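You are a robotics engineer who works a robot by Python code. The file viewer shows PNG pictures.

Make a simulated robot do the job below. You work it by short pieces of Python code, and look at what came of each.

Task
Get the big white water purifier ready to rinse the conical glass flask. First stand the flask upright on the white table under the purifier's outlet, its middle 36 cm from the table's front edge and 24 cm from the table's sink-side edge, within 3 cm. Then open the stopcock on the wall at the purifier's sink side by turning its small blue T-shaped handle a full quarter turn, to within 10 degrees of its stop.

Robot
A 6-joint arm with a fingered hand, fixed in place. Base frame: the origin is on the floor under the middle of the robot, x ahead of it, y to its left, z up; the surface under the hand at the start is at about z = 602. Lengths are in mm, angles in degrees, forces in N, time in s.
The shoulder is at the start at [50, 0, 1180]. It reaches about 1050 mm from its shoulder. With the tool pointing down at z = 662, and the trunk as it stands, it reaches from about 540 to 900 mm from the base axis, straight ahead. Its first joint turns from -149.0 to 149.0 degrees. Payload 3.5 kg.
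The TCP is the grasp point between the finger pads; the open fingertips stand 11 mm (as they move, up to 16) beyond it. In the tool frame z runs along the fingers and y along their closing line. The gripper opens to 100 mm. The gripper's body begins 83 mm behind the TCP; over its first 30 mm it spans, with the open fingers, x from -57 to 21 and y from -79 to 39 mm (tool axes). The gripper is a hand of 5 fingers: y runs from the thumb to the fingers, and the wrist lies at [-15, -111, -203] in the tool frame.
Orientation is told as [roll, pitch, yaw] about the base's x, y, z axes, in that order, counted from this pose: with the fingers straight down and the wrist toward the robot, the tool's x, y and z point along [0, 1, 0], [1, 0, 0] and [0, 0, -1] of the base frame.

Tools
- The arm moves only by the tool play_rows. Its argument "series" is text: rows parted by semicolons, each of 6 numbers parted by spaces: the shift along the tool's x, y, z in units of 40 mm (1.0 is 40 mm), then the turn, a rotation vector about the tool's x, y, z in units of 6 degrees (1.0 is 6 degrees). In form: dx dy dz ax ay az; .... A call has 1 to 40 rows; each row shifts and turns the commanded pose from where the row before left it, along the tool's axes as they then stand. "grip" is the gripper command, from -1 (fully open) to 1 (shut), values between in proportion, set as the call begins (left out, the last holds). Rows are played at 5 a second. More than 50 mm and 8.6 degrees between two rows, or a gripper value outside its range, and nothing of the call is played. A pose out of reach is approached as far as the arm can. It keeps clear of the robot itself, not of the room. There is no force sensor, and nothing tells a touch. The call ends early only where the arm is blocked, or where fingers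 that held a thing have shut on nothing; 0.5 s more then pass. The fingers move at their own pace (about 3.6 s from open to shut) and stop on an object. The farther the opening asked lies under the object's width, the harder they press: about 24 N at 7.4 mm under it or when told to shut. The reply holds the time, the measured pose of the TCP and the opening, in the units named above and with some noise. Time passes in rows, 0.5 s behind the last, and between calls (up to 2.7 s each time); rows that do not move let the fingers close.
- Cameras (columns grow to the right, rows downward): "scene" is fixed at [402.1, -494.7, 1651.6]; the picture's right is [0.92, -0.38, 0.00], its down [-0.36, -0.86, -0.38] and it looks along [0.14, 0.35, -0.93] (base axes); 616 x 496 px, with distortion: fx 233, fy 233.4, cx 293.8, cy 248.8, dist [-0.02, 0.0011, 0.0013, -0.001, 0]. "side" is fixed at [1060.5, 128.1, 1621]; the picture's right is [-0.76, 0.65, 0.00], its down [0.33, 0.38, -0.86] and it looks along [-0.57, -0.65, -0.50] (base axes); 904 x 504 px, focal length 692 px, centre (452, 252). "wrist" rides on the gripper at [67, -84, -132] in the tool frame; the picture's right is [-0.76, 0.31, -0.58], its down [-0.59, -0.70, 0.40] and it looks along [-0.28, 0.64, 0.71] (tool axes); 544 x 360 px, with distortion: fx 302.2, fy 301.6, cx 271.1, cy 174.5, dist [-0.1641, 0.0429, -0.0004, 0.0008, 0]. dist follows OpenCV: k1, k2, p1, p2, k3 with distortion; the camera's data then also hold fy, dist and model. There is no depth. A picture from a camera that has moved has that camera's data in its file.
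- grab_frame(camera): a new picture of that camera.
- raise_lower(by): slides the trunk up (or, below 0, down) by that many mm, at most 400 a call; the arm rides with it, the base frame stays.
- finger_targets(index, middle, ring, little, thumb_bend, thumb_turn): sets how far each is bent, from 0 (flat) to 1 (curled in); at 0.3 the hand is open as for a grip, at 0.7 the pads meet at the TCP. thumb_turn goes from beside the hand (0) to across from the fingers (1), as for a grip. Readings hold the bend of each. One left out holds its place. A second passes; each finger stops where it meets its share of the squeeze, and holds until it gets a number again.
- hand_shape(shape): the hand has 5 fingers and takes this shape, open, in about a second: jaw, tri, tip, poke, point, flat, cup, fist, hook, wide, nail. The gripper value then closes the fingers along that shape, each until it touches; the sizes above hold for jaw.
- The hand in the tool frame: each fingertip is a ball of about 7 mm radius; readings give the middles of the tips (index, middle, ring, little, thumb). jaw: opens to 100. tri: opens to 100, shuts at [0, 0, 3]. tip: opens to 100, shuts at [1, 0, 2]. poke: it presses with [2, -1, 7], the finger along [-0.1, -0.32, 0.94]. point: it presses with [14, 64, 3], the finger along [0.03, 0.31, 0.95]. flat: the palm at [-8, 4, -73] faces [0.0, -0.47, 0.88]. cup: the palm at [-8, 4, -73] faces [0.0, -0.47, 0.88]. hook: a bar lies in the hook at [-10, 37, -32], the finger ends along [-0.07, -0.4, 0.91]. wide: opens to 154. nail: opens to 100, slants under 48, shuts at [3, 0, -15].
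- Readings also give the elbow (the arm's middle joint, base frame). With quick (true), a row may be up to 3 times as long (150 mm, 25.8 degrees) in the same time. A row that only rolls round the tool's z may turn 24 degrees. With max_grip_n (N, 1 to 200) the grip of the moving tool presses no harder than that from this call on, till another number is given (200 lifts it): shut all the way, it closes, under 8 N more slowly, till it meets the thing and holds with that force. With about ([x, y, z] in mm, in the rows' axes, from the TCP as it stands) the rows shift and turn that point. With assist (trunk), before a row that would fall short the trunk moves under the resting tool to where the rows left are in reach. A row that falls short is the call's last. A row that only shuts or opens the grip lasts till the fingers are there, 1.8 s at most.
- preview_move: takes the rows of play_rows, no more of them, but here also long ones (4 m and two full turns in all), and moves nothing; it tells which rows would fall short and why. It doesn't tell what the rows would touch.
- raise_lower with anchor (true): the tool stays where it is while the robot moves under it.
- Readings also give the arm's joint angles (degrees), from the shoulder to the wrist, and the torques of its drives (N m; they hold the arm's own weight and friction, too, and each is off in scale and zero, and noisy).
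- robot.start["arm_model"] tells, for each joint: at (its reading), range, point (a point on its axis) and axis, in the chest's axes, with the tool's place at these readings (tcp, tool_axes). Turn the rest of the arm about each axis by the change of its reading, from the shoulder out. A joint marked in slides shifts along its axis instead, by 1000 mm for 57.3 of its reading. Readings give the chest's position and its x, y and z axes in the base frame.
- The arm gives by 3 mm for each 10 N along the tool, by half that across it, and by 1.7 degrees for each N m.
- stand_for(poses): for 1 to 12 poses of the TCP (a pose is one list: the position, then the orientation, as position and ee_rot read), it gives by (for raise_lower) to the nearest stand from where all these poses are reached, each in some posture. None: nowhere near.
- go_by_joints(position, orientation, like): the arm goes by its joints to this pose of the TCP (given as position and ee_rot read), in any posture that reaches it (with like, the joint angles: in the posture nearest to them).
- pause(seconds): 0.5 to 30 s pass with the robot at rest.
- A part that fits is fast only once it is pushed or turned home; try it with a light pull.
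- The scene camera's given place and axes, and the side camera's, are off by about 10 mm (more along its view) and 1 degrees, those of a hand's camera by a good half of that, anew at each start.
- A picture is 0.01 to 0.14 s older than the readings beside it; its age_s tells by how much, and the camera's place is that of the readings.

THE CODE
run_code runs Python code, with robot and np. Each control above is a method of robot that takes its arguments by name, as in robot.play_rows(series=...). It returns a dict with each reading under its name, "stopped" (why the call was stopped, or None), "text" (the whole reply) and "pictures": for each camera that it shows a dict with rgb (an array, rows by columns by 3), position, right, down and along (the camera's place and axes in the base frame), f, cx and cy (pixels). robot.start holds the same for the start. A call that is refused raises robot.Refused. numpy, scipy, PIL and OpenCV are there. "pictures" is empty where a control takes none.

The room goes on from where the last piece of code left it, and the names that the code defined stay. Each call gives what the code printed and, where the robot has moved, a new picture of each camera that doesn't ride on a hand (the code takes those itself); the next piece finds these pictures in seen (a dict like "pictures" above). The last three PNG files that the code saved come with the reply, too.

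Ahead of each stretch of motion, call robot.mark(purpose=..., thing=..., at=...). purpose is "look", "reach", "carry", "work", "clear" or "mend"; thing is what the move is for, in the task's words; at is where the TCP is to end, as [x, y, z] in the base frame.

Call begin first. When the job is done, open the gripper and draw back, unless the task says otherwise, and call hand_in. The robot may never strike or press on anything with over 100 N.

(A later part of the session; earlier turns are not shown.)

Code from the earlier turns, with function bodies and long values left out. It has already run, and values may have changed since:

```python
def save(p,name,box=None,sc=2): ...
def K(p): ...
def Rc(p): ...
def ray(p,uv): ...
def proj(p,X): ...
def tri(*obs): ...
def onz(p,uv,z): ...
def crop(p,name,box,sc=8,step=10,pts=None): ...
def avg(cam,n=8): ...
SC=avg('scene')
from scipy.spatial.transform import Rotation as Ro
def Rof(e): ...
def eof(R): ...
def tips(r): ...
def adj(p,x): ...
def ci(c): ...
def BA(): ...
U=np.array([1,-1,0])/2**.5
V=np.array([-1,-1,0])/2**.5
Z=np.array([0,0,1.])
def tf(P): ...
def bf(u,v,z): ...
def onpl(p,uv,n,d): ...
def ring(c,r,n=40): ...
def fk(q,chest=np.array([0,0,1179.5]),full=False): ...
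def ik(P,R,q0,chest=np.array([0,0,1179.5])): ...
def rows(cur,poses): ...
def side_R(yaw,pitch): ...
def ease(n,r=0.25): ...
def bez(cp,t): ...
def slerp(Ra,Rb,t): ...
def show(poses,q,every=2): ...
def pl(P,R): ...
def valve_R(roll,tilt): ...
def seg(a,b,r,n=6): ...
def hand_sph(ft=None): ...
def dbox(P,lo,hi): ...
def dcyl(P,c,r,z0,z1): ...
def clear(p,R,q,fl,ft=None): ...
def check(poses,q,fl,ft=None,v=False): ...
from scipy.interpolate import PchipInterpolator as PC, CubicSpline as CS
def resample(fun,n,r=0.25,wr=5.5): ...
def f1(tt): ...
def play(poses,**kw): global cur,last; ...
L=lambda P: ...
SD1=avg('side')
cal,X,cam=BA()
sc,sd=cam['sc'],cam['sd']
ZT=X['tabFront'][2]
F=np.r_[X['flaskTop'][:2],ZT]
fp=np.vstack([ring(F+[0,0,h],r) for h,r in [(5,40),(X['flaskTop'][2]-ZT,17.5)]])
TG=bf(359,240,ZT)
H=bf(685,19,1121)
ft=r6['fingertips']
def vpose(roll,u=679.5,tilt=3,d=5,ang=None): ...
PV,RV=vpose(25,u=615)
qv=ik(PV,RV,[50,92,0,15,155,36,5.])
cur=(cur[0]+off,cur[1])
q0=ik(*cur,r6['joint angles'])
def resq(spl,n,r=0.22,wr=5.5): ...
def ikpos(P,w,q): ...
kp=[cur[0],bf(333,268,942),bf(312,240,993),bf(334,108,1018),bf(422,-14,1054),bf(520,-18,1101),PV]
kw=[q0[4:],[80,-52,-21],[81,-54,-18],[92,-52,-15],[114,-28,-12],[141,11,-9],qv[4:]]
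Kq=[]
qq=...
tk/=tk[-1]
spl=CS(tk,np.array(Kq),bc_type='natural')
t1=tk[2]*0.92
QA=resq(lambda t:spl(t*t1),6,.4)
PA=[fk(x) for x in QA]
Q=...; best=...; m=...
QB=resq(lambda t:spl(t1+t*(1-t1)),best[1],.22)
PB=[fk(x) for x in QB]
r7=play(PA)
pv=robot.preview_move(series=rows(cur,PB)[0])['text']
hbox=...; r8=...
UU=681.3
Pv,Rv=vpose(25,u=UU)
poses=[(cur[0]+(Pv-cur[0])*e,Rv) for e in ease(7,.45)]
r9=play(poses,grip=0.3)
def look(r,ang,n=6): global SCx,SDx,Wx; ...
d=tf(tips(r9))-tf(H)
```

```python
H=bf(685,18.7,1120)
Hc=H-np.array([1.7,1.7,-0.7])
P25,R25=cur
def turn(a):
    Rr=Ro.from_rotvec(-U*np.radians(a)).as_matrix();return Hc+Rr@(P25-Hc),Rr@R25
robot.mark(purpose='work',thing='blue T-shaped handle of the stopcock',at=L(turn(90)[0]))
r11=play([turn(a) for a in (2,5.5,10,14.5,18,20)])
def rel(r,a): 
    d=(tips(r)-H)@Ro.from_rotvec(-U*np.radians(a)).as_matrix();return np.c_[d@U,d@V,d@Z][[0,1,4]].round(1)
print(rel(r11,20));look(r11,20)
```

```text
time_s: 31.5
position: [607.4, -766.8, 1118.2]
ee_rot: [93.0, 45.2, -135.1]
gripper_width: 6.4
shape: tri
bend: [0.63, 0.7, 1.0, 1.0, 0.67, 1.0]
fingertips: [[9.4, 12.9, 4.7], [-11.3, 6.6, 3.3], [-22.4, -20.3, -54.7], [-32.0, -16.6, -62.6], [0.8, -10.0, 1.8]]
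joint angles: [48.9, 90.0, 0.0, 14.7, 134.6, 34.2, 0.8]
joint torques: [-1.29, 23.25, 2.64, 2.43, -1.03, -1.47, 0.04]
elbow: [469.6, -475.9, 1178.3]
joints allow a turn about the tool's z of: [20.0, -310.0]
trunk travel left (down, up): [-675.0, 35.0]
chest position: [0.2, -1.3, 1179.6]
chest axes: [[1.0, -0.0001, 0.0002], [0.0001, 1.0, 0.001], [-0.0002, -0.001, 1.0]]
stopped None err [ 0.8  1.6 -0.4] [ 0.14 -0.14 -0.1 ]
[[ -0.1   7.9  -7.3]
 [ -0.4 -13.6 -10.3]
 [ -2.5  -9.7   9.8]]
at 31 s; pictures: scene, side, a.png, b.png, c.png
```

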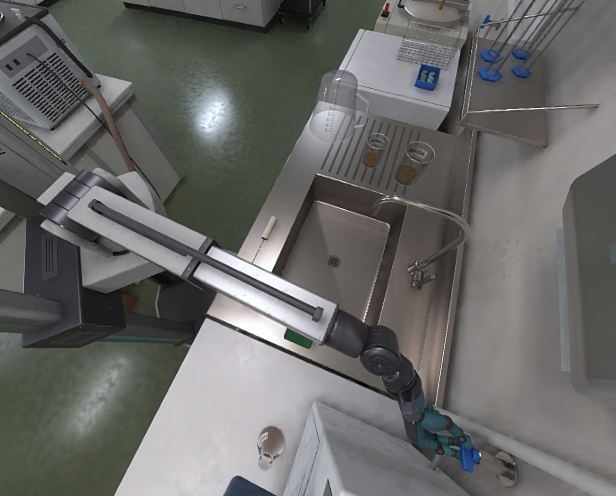

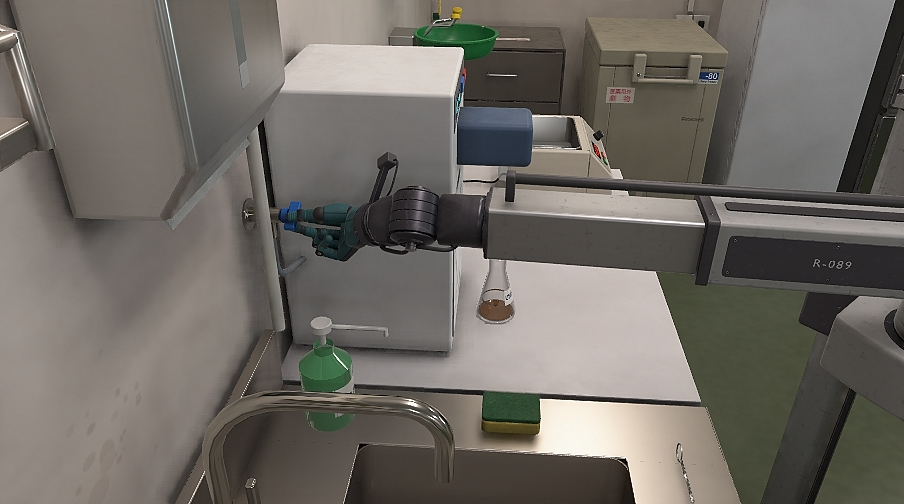

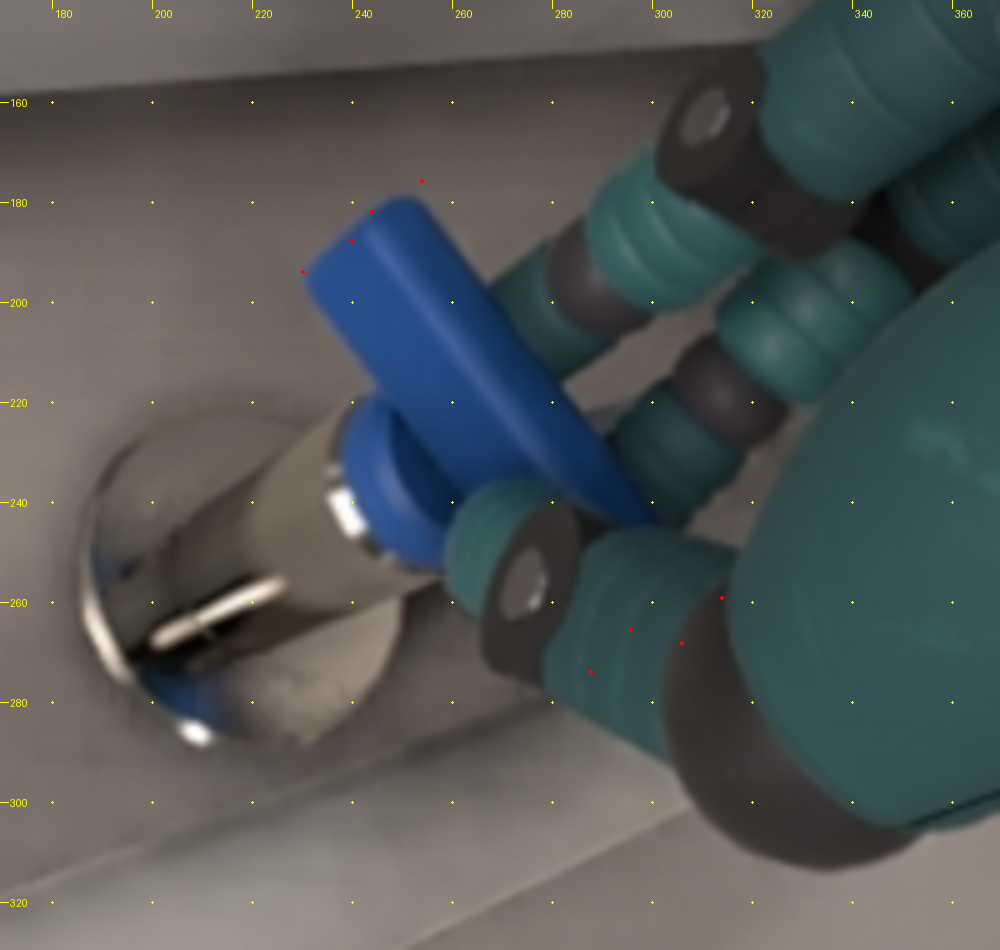

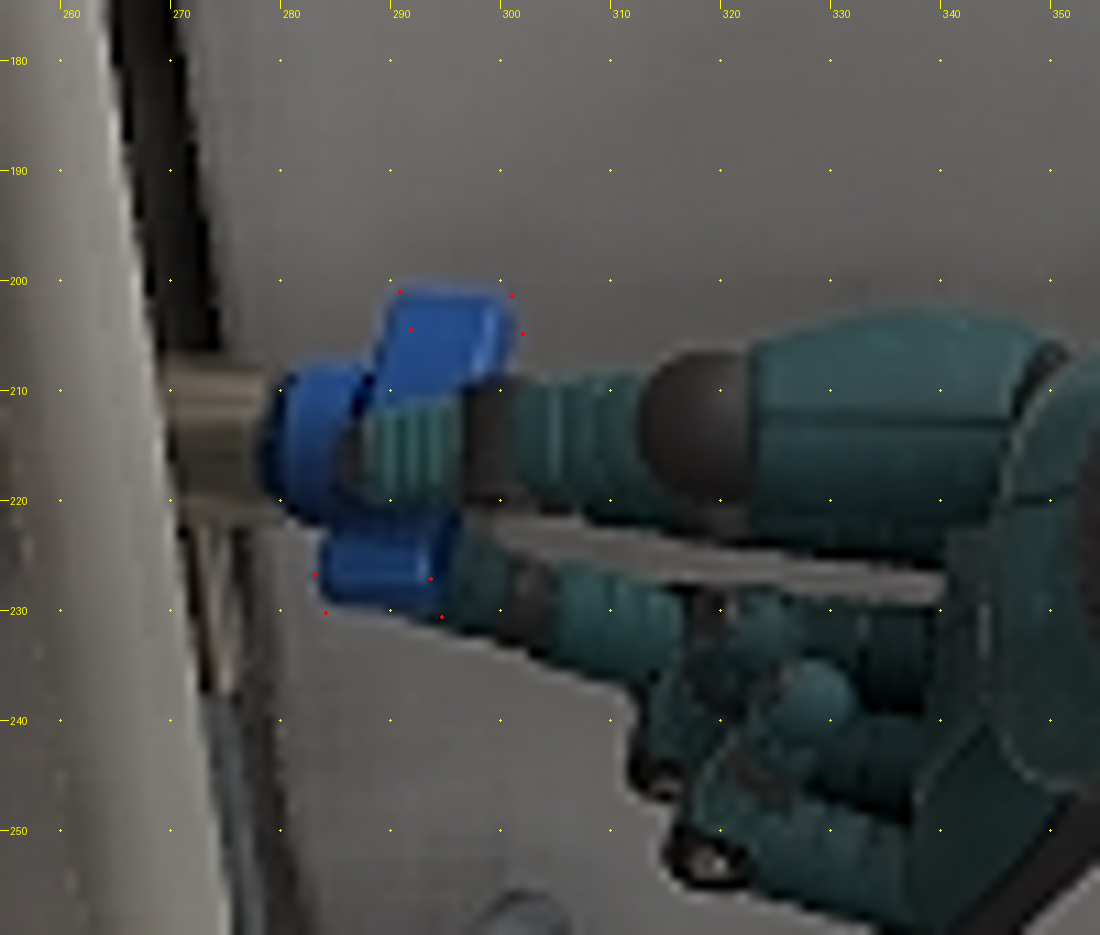

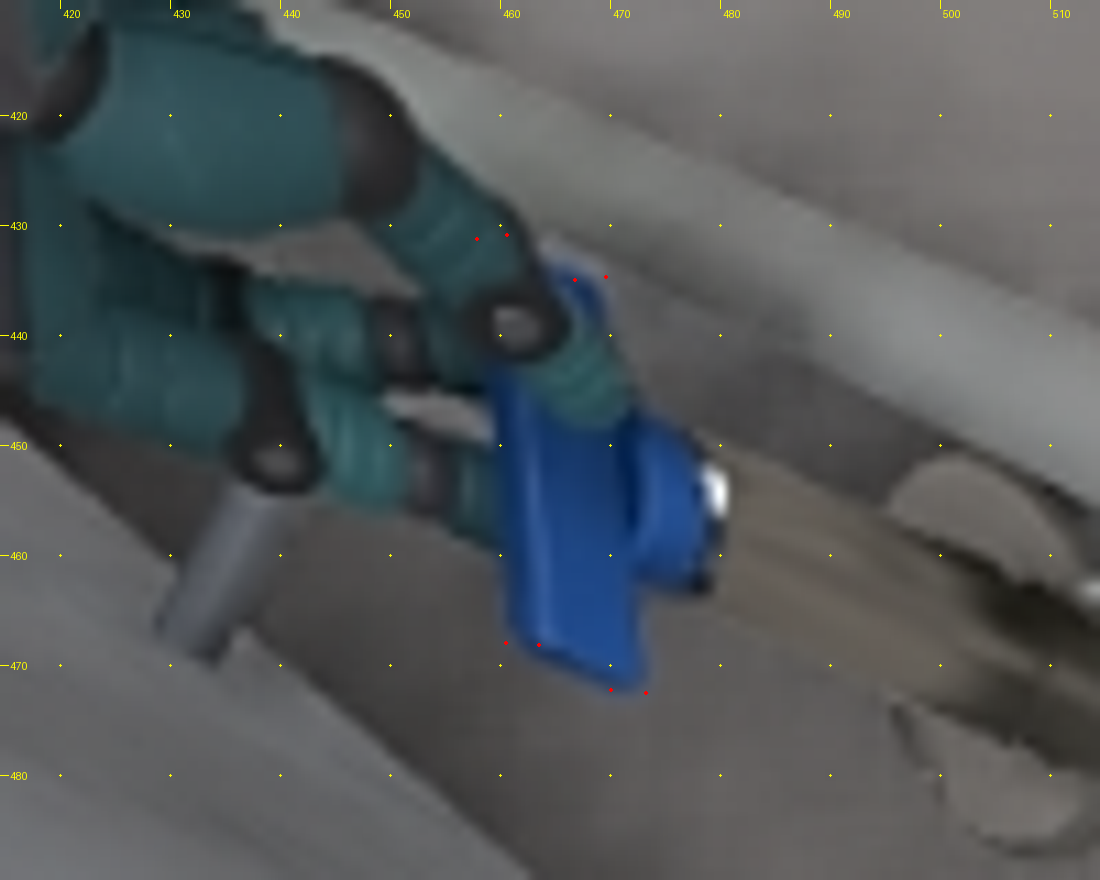

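```python
def turn2(a):
    p,R=turn(a);k=np.clip((a-20)/70,0,1)
    n=Ro.from_rotvec(-U*np.radians(a)).as_matrix()@Z
    Rt=Ro.from_rotvec(n*np.radians(3.0*k)).as_matrix()
    return Hc+Rt@(p-Hc),Rt@R
poses=[turn2(20+70*e) for e in ease(17,.3)]
qq=check(poses,np.array(r11['joint angles']),TG,r11['fingertips']);print(qq,tf(poses[-1][0]+poses[-1][1]@[-15,-111,-203]),tf(turn(90)[0]+turn(90)[1]@[-15,-111,-203]))
pv=robot.preview_move(series=rows(cur,poses)[0])['text'];print(pv)
cl=clear(*poses[-1],qq,TG,r11['fingertips'])
if pv.startswith('every') and cl['soap']>14 and cl['pur']>12:
    r12=play(poses);print(rel(r12,90));look(r12,90)
```

```text
{'table': (200, 16), 'pur': (19, 15), 'head': (194, 15), 'tap': (249, 6), 'soap': (20, 16), 'towel': (246, 0), 'flask': (259, 16)}
[50.17243135 80.33638667  0.         15.13642076 49.18287456 36.71314602 19.05363052] [ 475.6  -69.  1054.3] [ 479.4  -69.  1043.5]
every row is in reach
fingertips at the last pose, as now bent (base frame): [[598.0, -781.0, 1128.0], [596.0, -781.0, 1107.0], [567.0, -728.0, 1085.0], [557.0, -727.0, 1078.0], [609.0, -766.0, 1111.0]]
time_s: 35.8
position: [603.0, -772.1, 1113.3]
ee_rot: [90.0, -24.8, -133.4]
gripper_width: 7.5
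shape: tri
bend: [0.65, 0.71, 1.0, 1.0, 0.66, 1.0]
fingertips: [[7.4, 13.7, 4.1], [-10.8, 5.0, 3.2], [-22.4, -20.3, -54.7], [-32.0, -16.6, -62.6], [0.1, -11.1, 2.4]]
joint angles: [50.1, 80.3, 0.0, 15.1, 48.8, 36.7, 19.7]
joint torques: [-0.97, 19.27, 2.56, -7.8, -0.4, 1.64, -0.11]
elbow: [455.2, -486.7, 1071.0]
joints allow a turn about the tool's z of: [80.0, -240.0]
trunk travel left (down, up): [-675.0, 35.0]
chest position: [-0.1, -1.3, 1179.6]
chest axes: [[1.0, 0.0001, 0.0004], [-0.0001, 1.0, 0.0009], [-0.0004, -0.0009, 1.0]]
stopped None err [ 1.2  0.6 -0.5] [-0.07 -0.32  0.33]
[[  0.7   5.8 -10. ]
 [ -0.2 -14.4  -9.8]
 [ -1.5 -11.3   9.3]]
at 36 s; pictures: scene, side, a.png, b.png, c.png
```

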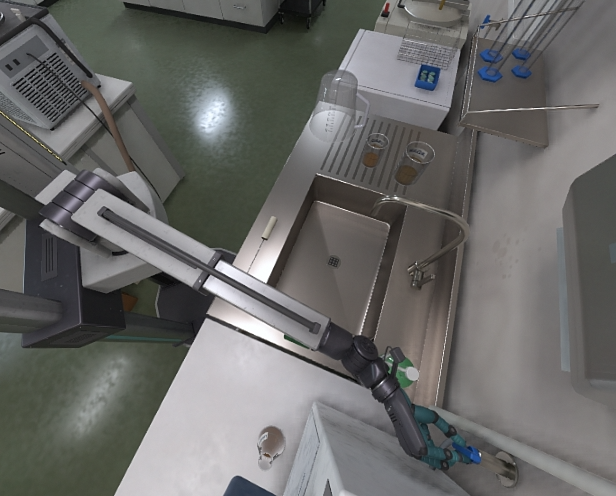

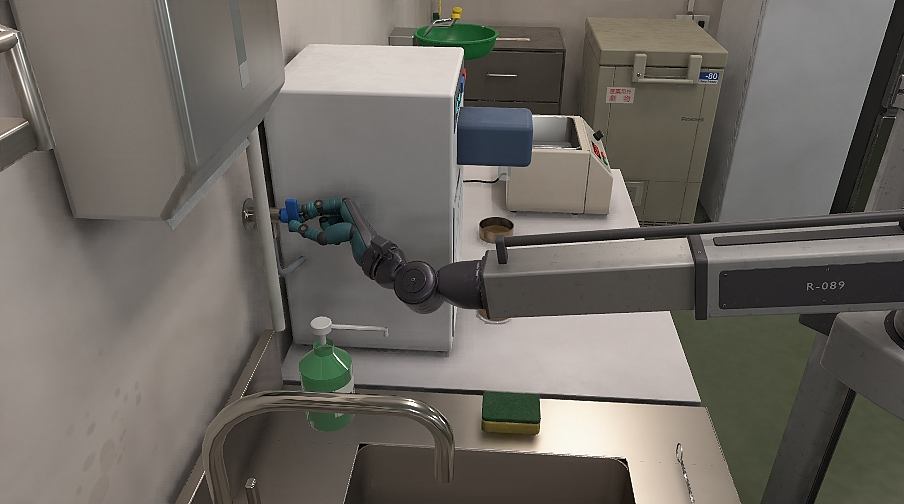

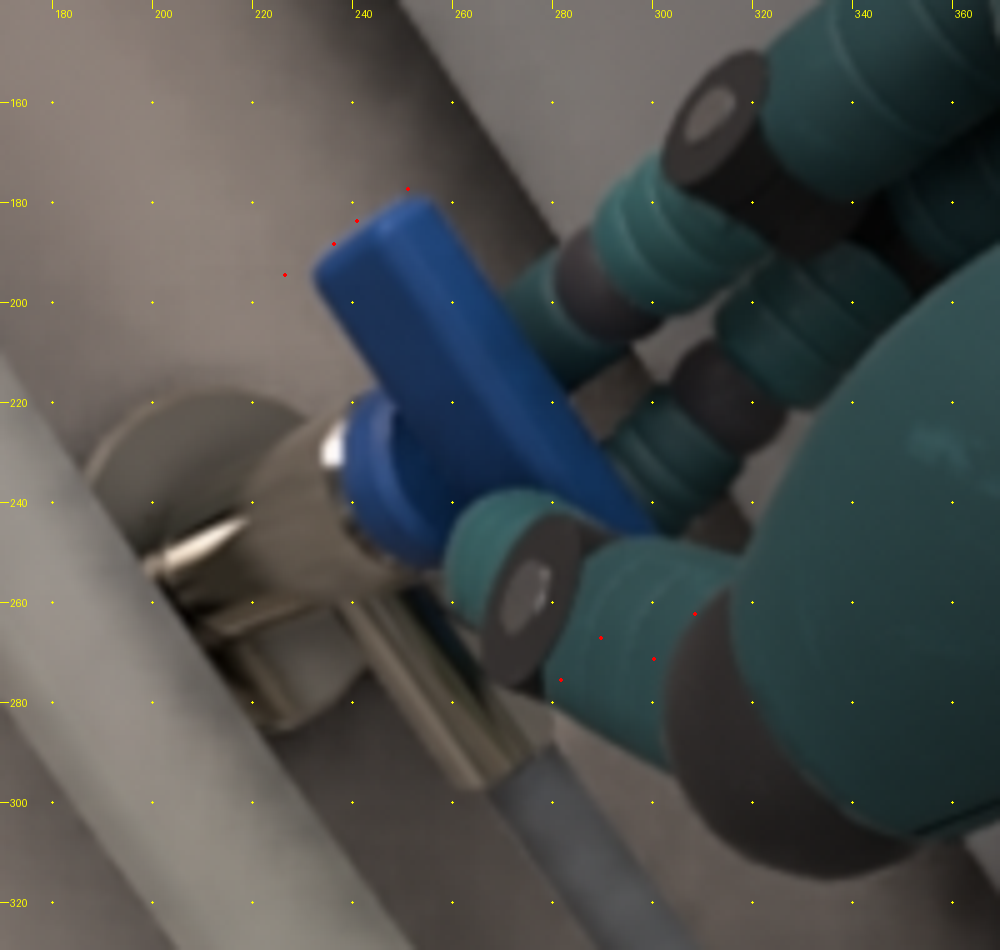

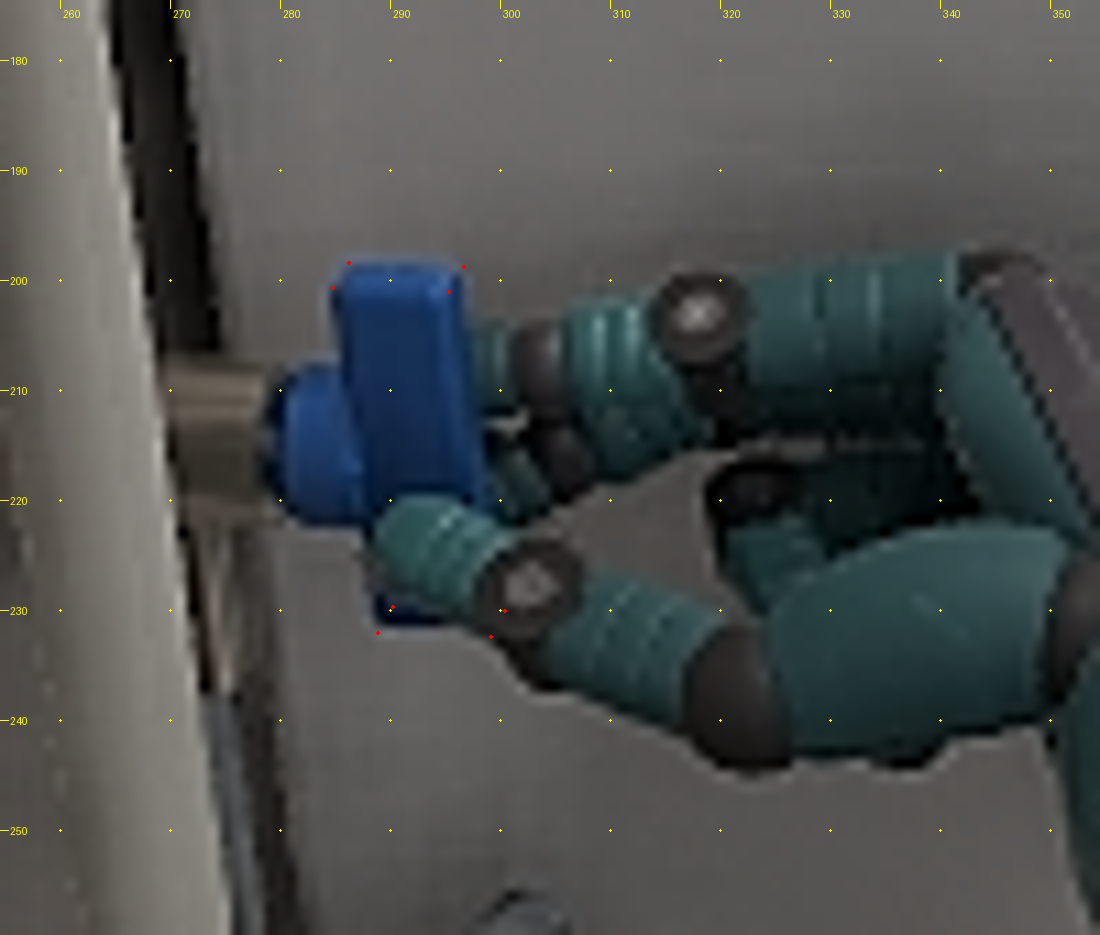

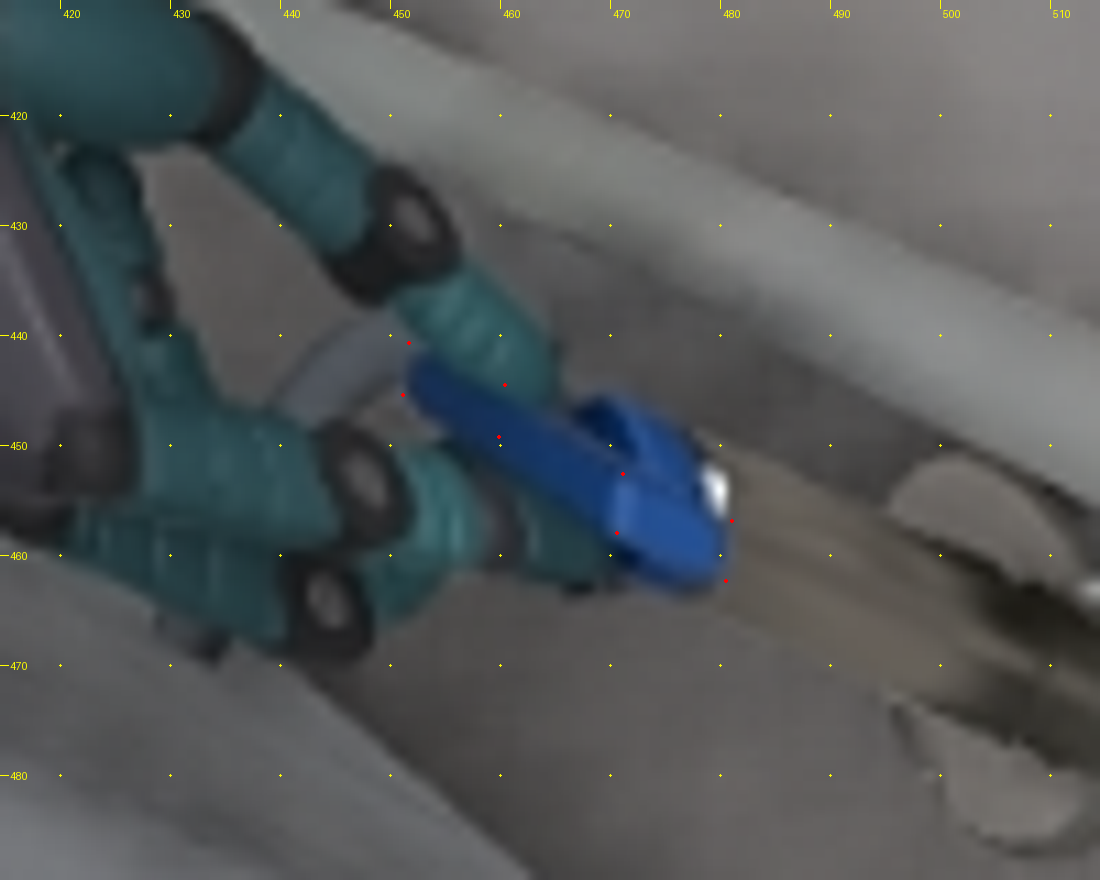

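```python
Pe,Re=cur
END=Pe-150*U+30*Z-20*V
robot.mark(purpose='clear',thing='blue T-shaped handle of the stopcock',at=L(END))
poses=[cur]*5+[(p,Re) for p in bez([Pe,Pe-55*U,END],ease(10,.45))]
check(poses,np.array(r12['joint angles']),TG,r8['fingertips'])
pv=robot.preview_move(series=rows(cur,poses)[0])['text'];print(pv)
if pv.startswith('every'):
    r13=play(poses[:2],grip=0.25)
    print(rel(r13,90))
    if r13['gripper_width']>25:
        r14=play(poses[5:],grip=-0.6)
look(last,90)
```

```text
{'table': (200, 0), 'pur': (19, 0), 'head': (142, 12), 'tap': (272, 0), 'soap': (20, 0), 'towel': (264, 0), 'flask': (251, 12)}
every row is in reach
fingertips at the last pose, as now bent (base frame): [[505.0, -662.0, 1157.0], [505.0, -661.0, 1136.0], [475.0, -608.0, 1115.0], [465.0, -607.0, 1108.0], [518.0, -646.0, 1140.0]]
time_s: 38.2
position: [599.7, -771.4, 1114.1]
ee_rot: [90.0, -24.9, -133.4]
gripper_width: 39.9
shape: tri
bend: [0.55, 0.55, 0.94, 0.96, 0.53, 1.0]
fingertips: [[7.4, 26.1, 4.5], [-8.5, 26.2, 4.3], [-23.2, -17.4, -41.3], [-33.0, -16.0, -49.3], [-1.0, -27.3, 2.1]]
joint angles: [50.2, 80.3, 0.0, 15.1, 48.7, 36.6, 19.7]
joint torques: [-2.32, 18.1, 2.68, -4.17, -0.44, 0.93, 0.02]
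elbow: [454.5, -487.4, 1070.5]
joints allow a turn about the tool's z of: [80.0, -240.0]
trunk travel left (down, up): [-675.0, 35.0]
chest position: [-0.6, -1.0, 1179.7]
chest axes: [[1.0, 0.0, 0.0008], [0.0, 1.0, 0.0007], [-0.0008, -0.0007, 1.0]]
stopped None err [-2.1  1.3  0.3] [-0.15 -0.25  0.33]
[[ -1.4  11.8 -23.1]
 [ -1.4  -2.6 -29.9]
 [ -5.  -18.3  21.7]]
time_s: 40.6
position: [509.3, -652.5, 1145.3]
ee_rot: [90.0, -24.8, -133.4]
gripper_width: 79.5
shape: tri
bend: [0.38, 0.38, 0.94, 0.96, 0.37, 0.99]
fingertips: [[8.3, 46.9, 2.8], [-9.5, 48.1, 3.6], [-23.2, -17.4, -41.3], [-33.0, -16.0, -49.3], [-0.4, -48.2, 2.6]]
joint angles: [49.5, 80.7, 0.0, 6.3, 49.8, 36.8, 18.4]
joint torques: [-2.02, 15.26, 2.42, -3.5, -0.53, 0.8, 0.03]
elbow: [362.9, -368.8, 1103.9]
joints allow a turn about the tool's z of: [80.0, -240.0]
trunk travel left (down, up): [-675.0, 35.0]
chest position: [-1.1, -0.1, 1179.2]
chest axes: [[1.0, 0.0, 0.001], [0.0, 1.0, 0.0004], [-0.001, -0.0004, 1.0]]
stopped None err [-0.6 -0.   1.5] [-0.07 -0.32  0.33]
at 41 s; pictures: scene, side, a.png, b.png, c.png
```

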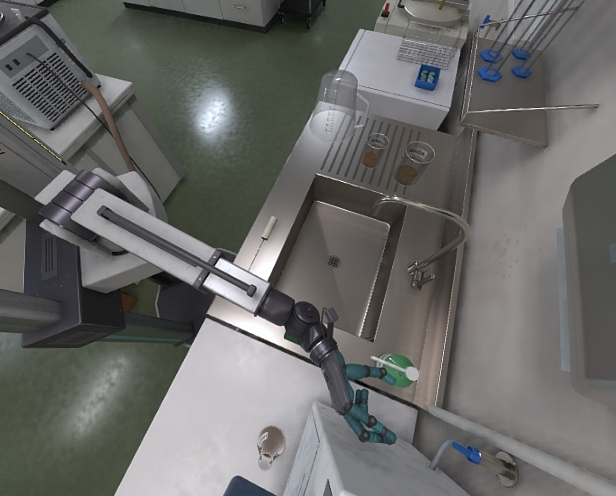

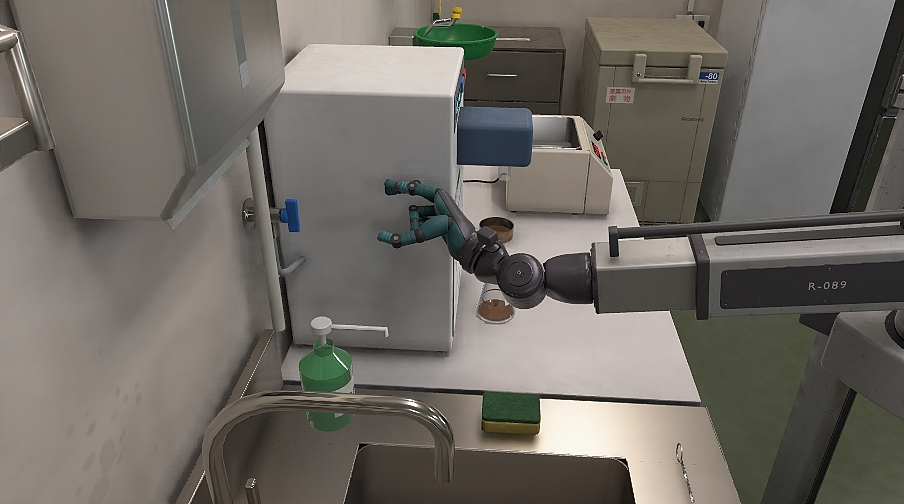

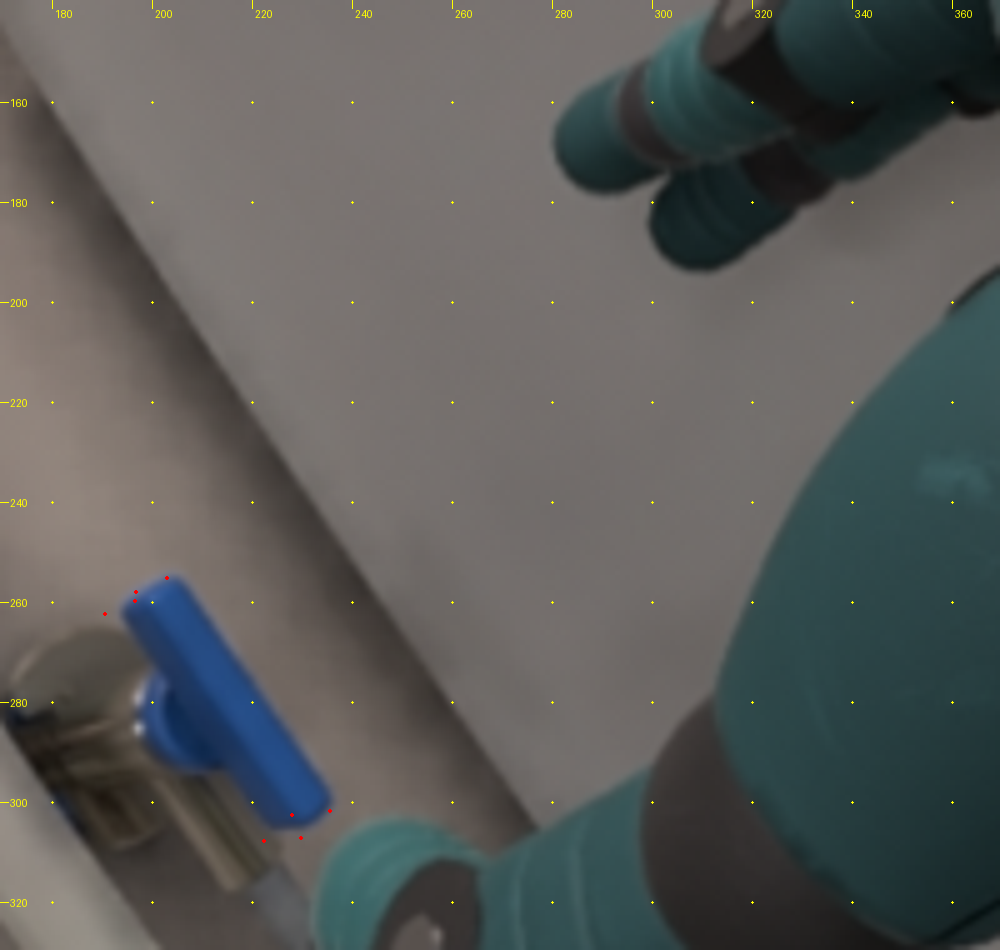

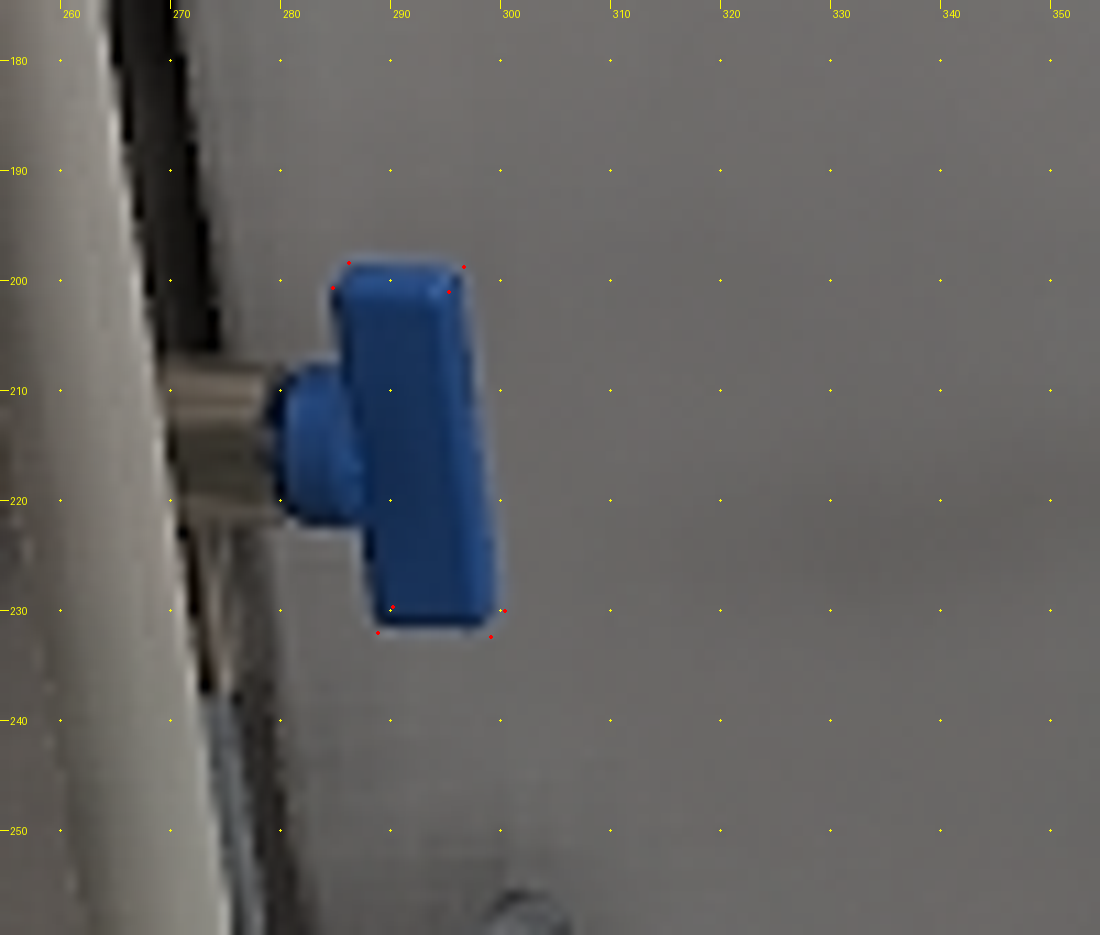

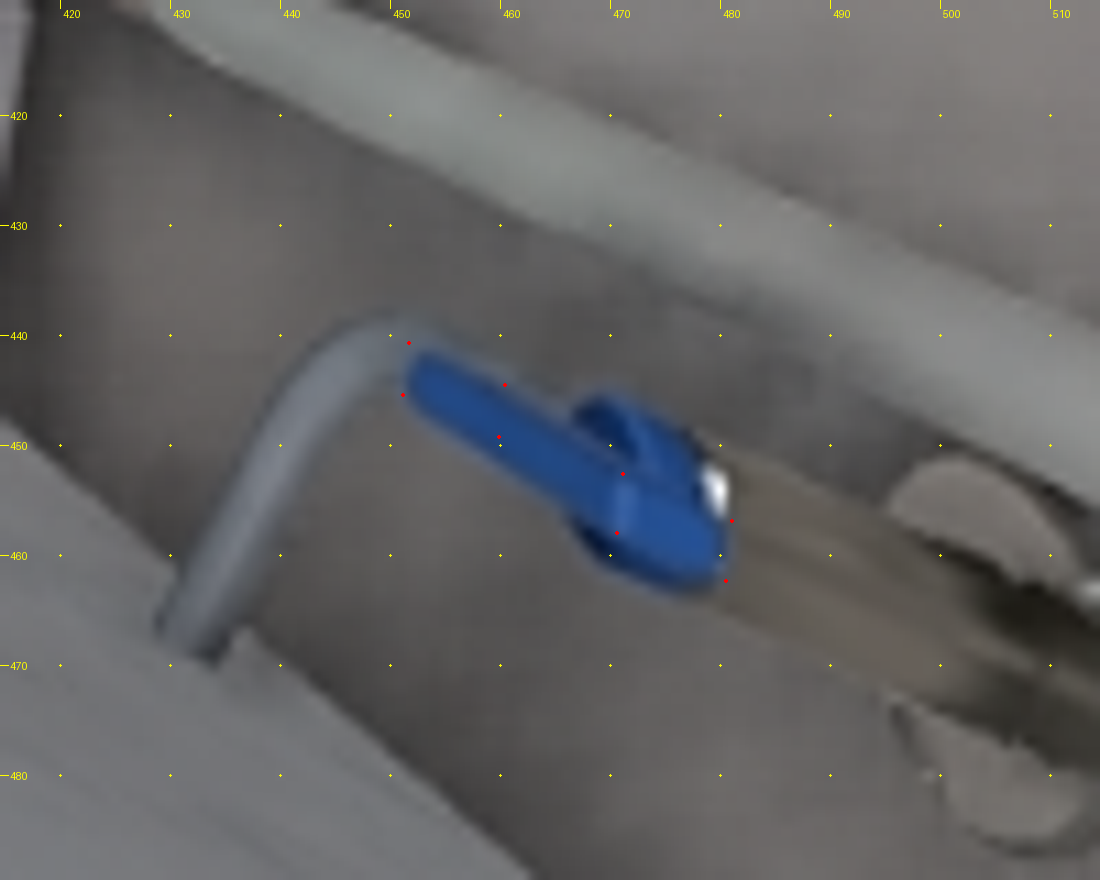

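```python
print('flask base (from front edge, from sink edge)',tf(onz(sd,(495.2,310.8),ZT+4)))
print(clear(*cur,np.array(last['joint angles']),TG,last['fingertips']))
crop(SCx,'a.png',(230,410,320,490),10,10,proj(sc,fp+bf(360,240,ZT)-F))
save(np.clip(np.abs(SCx['rgb'].astype(int)-SC['rgb'])*3,0,255).astype(np.uint8),'b.png',sc=2)
save(np.clip(np.abs(SDx['rgb'].astype(int)-SD1['rgb'])*3,0,255).astype(np.uint8),'c.png',sc=1.5)
```

```text
flask base (from front edge, from sink edge) [358.7 238.4 802.7]
{'table': 230, 'pur': 33, 'head': 144, 'tap': 278, 'soap': 124, 'towel': 312, 'flask': 252}
at 41 s; pictures: a.png, b.png, c.png
```

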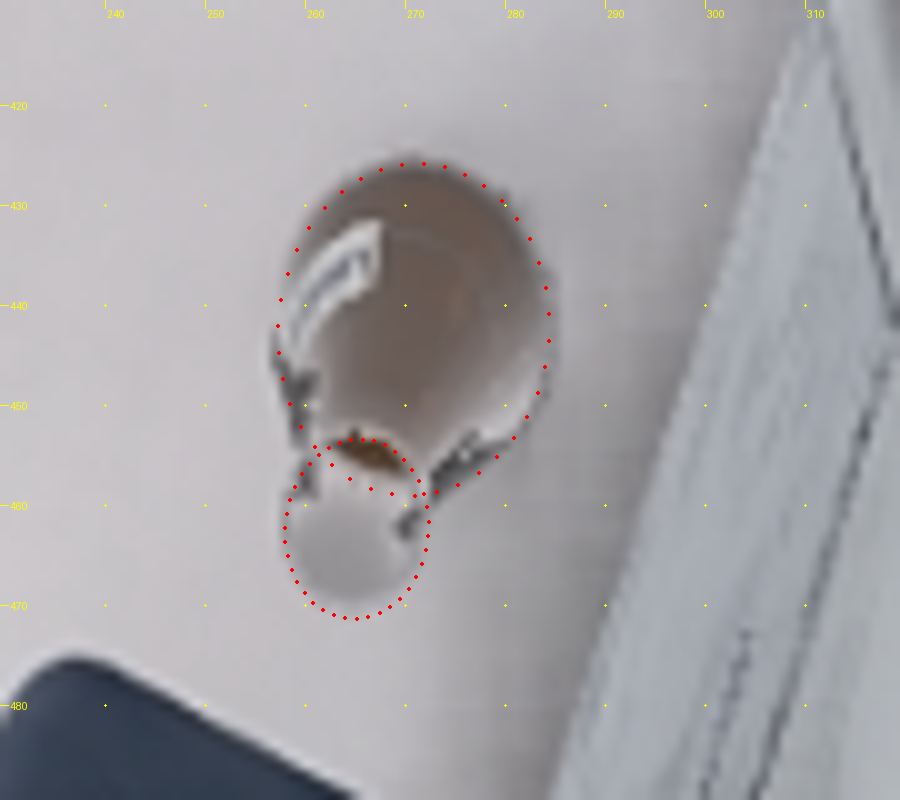

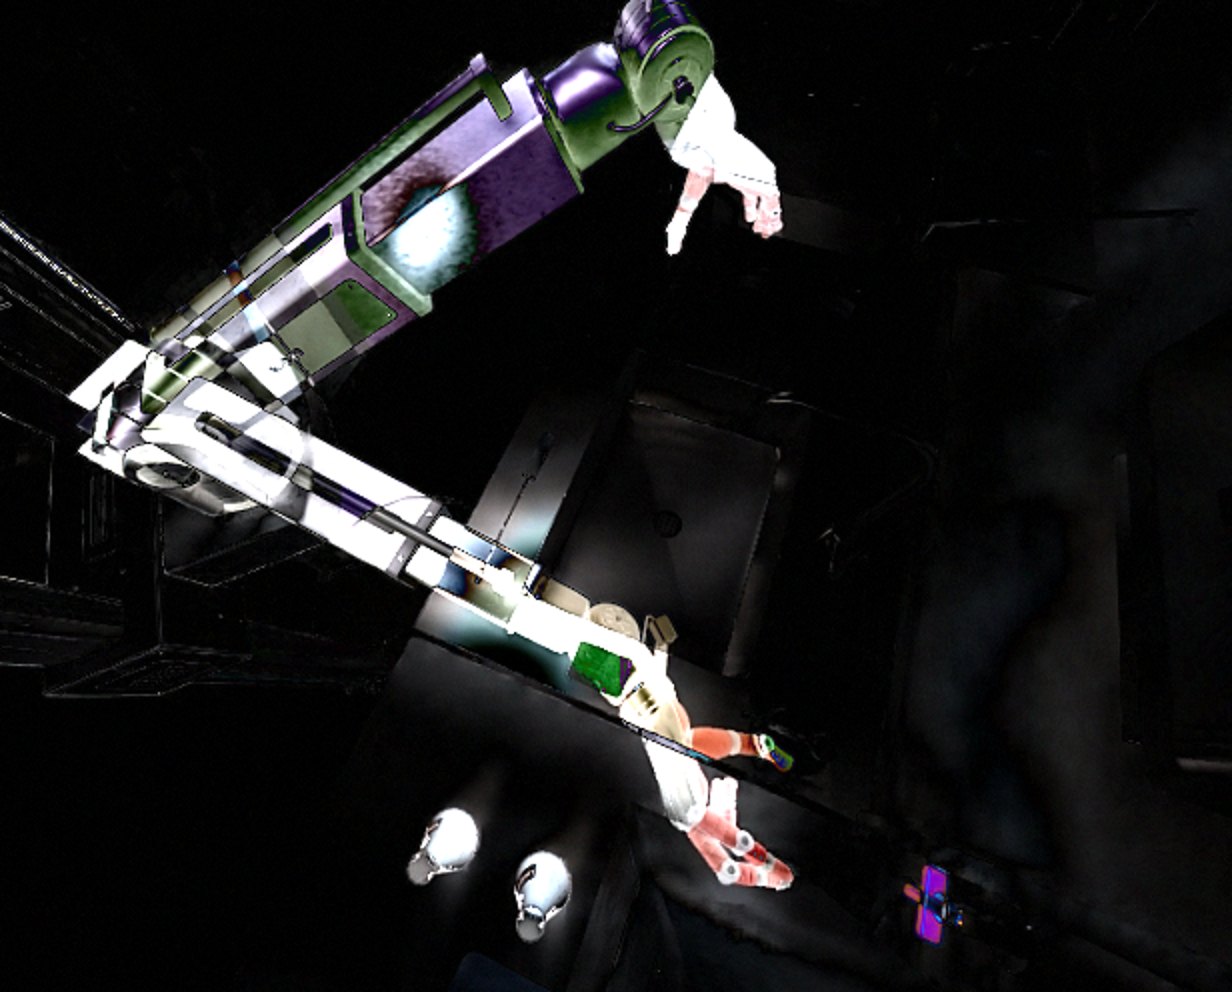

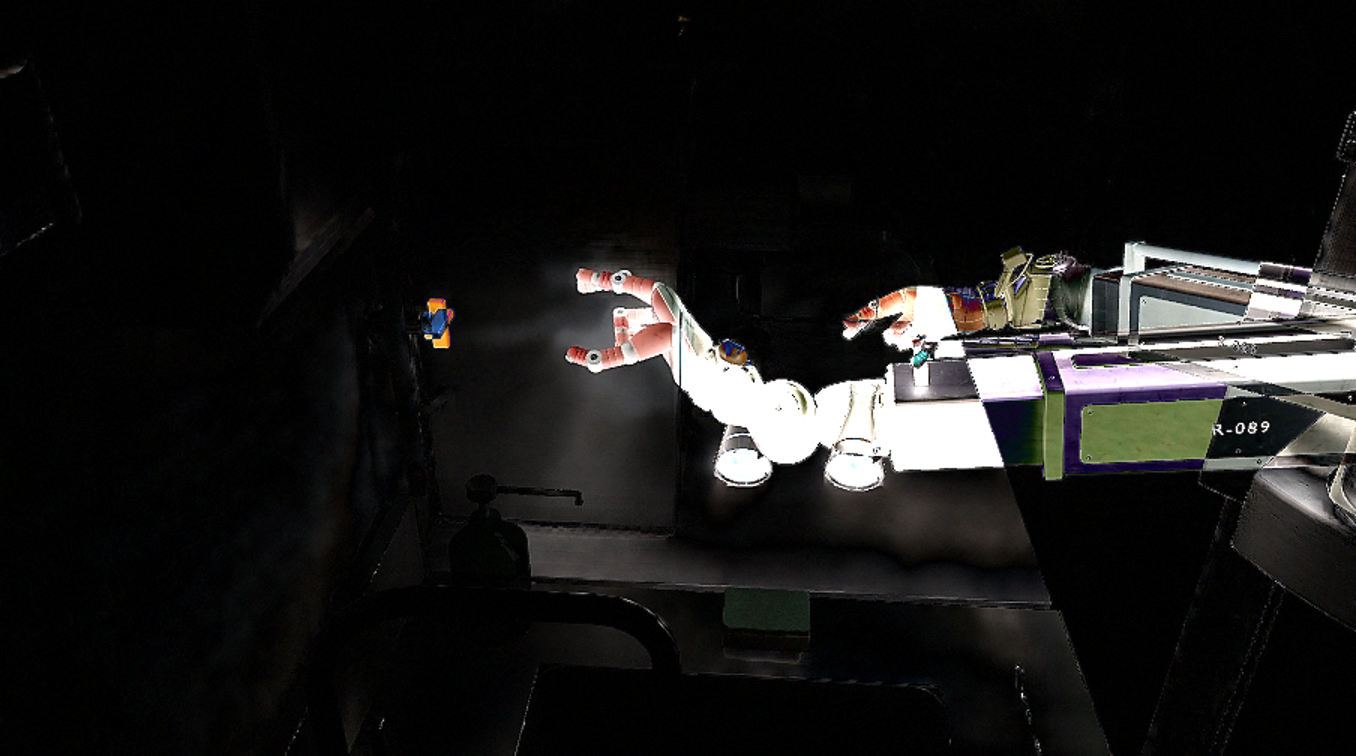

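Request:
hand_in()

```text
Handed in.
```

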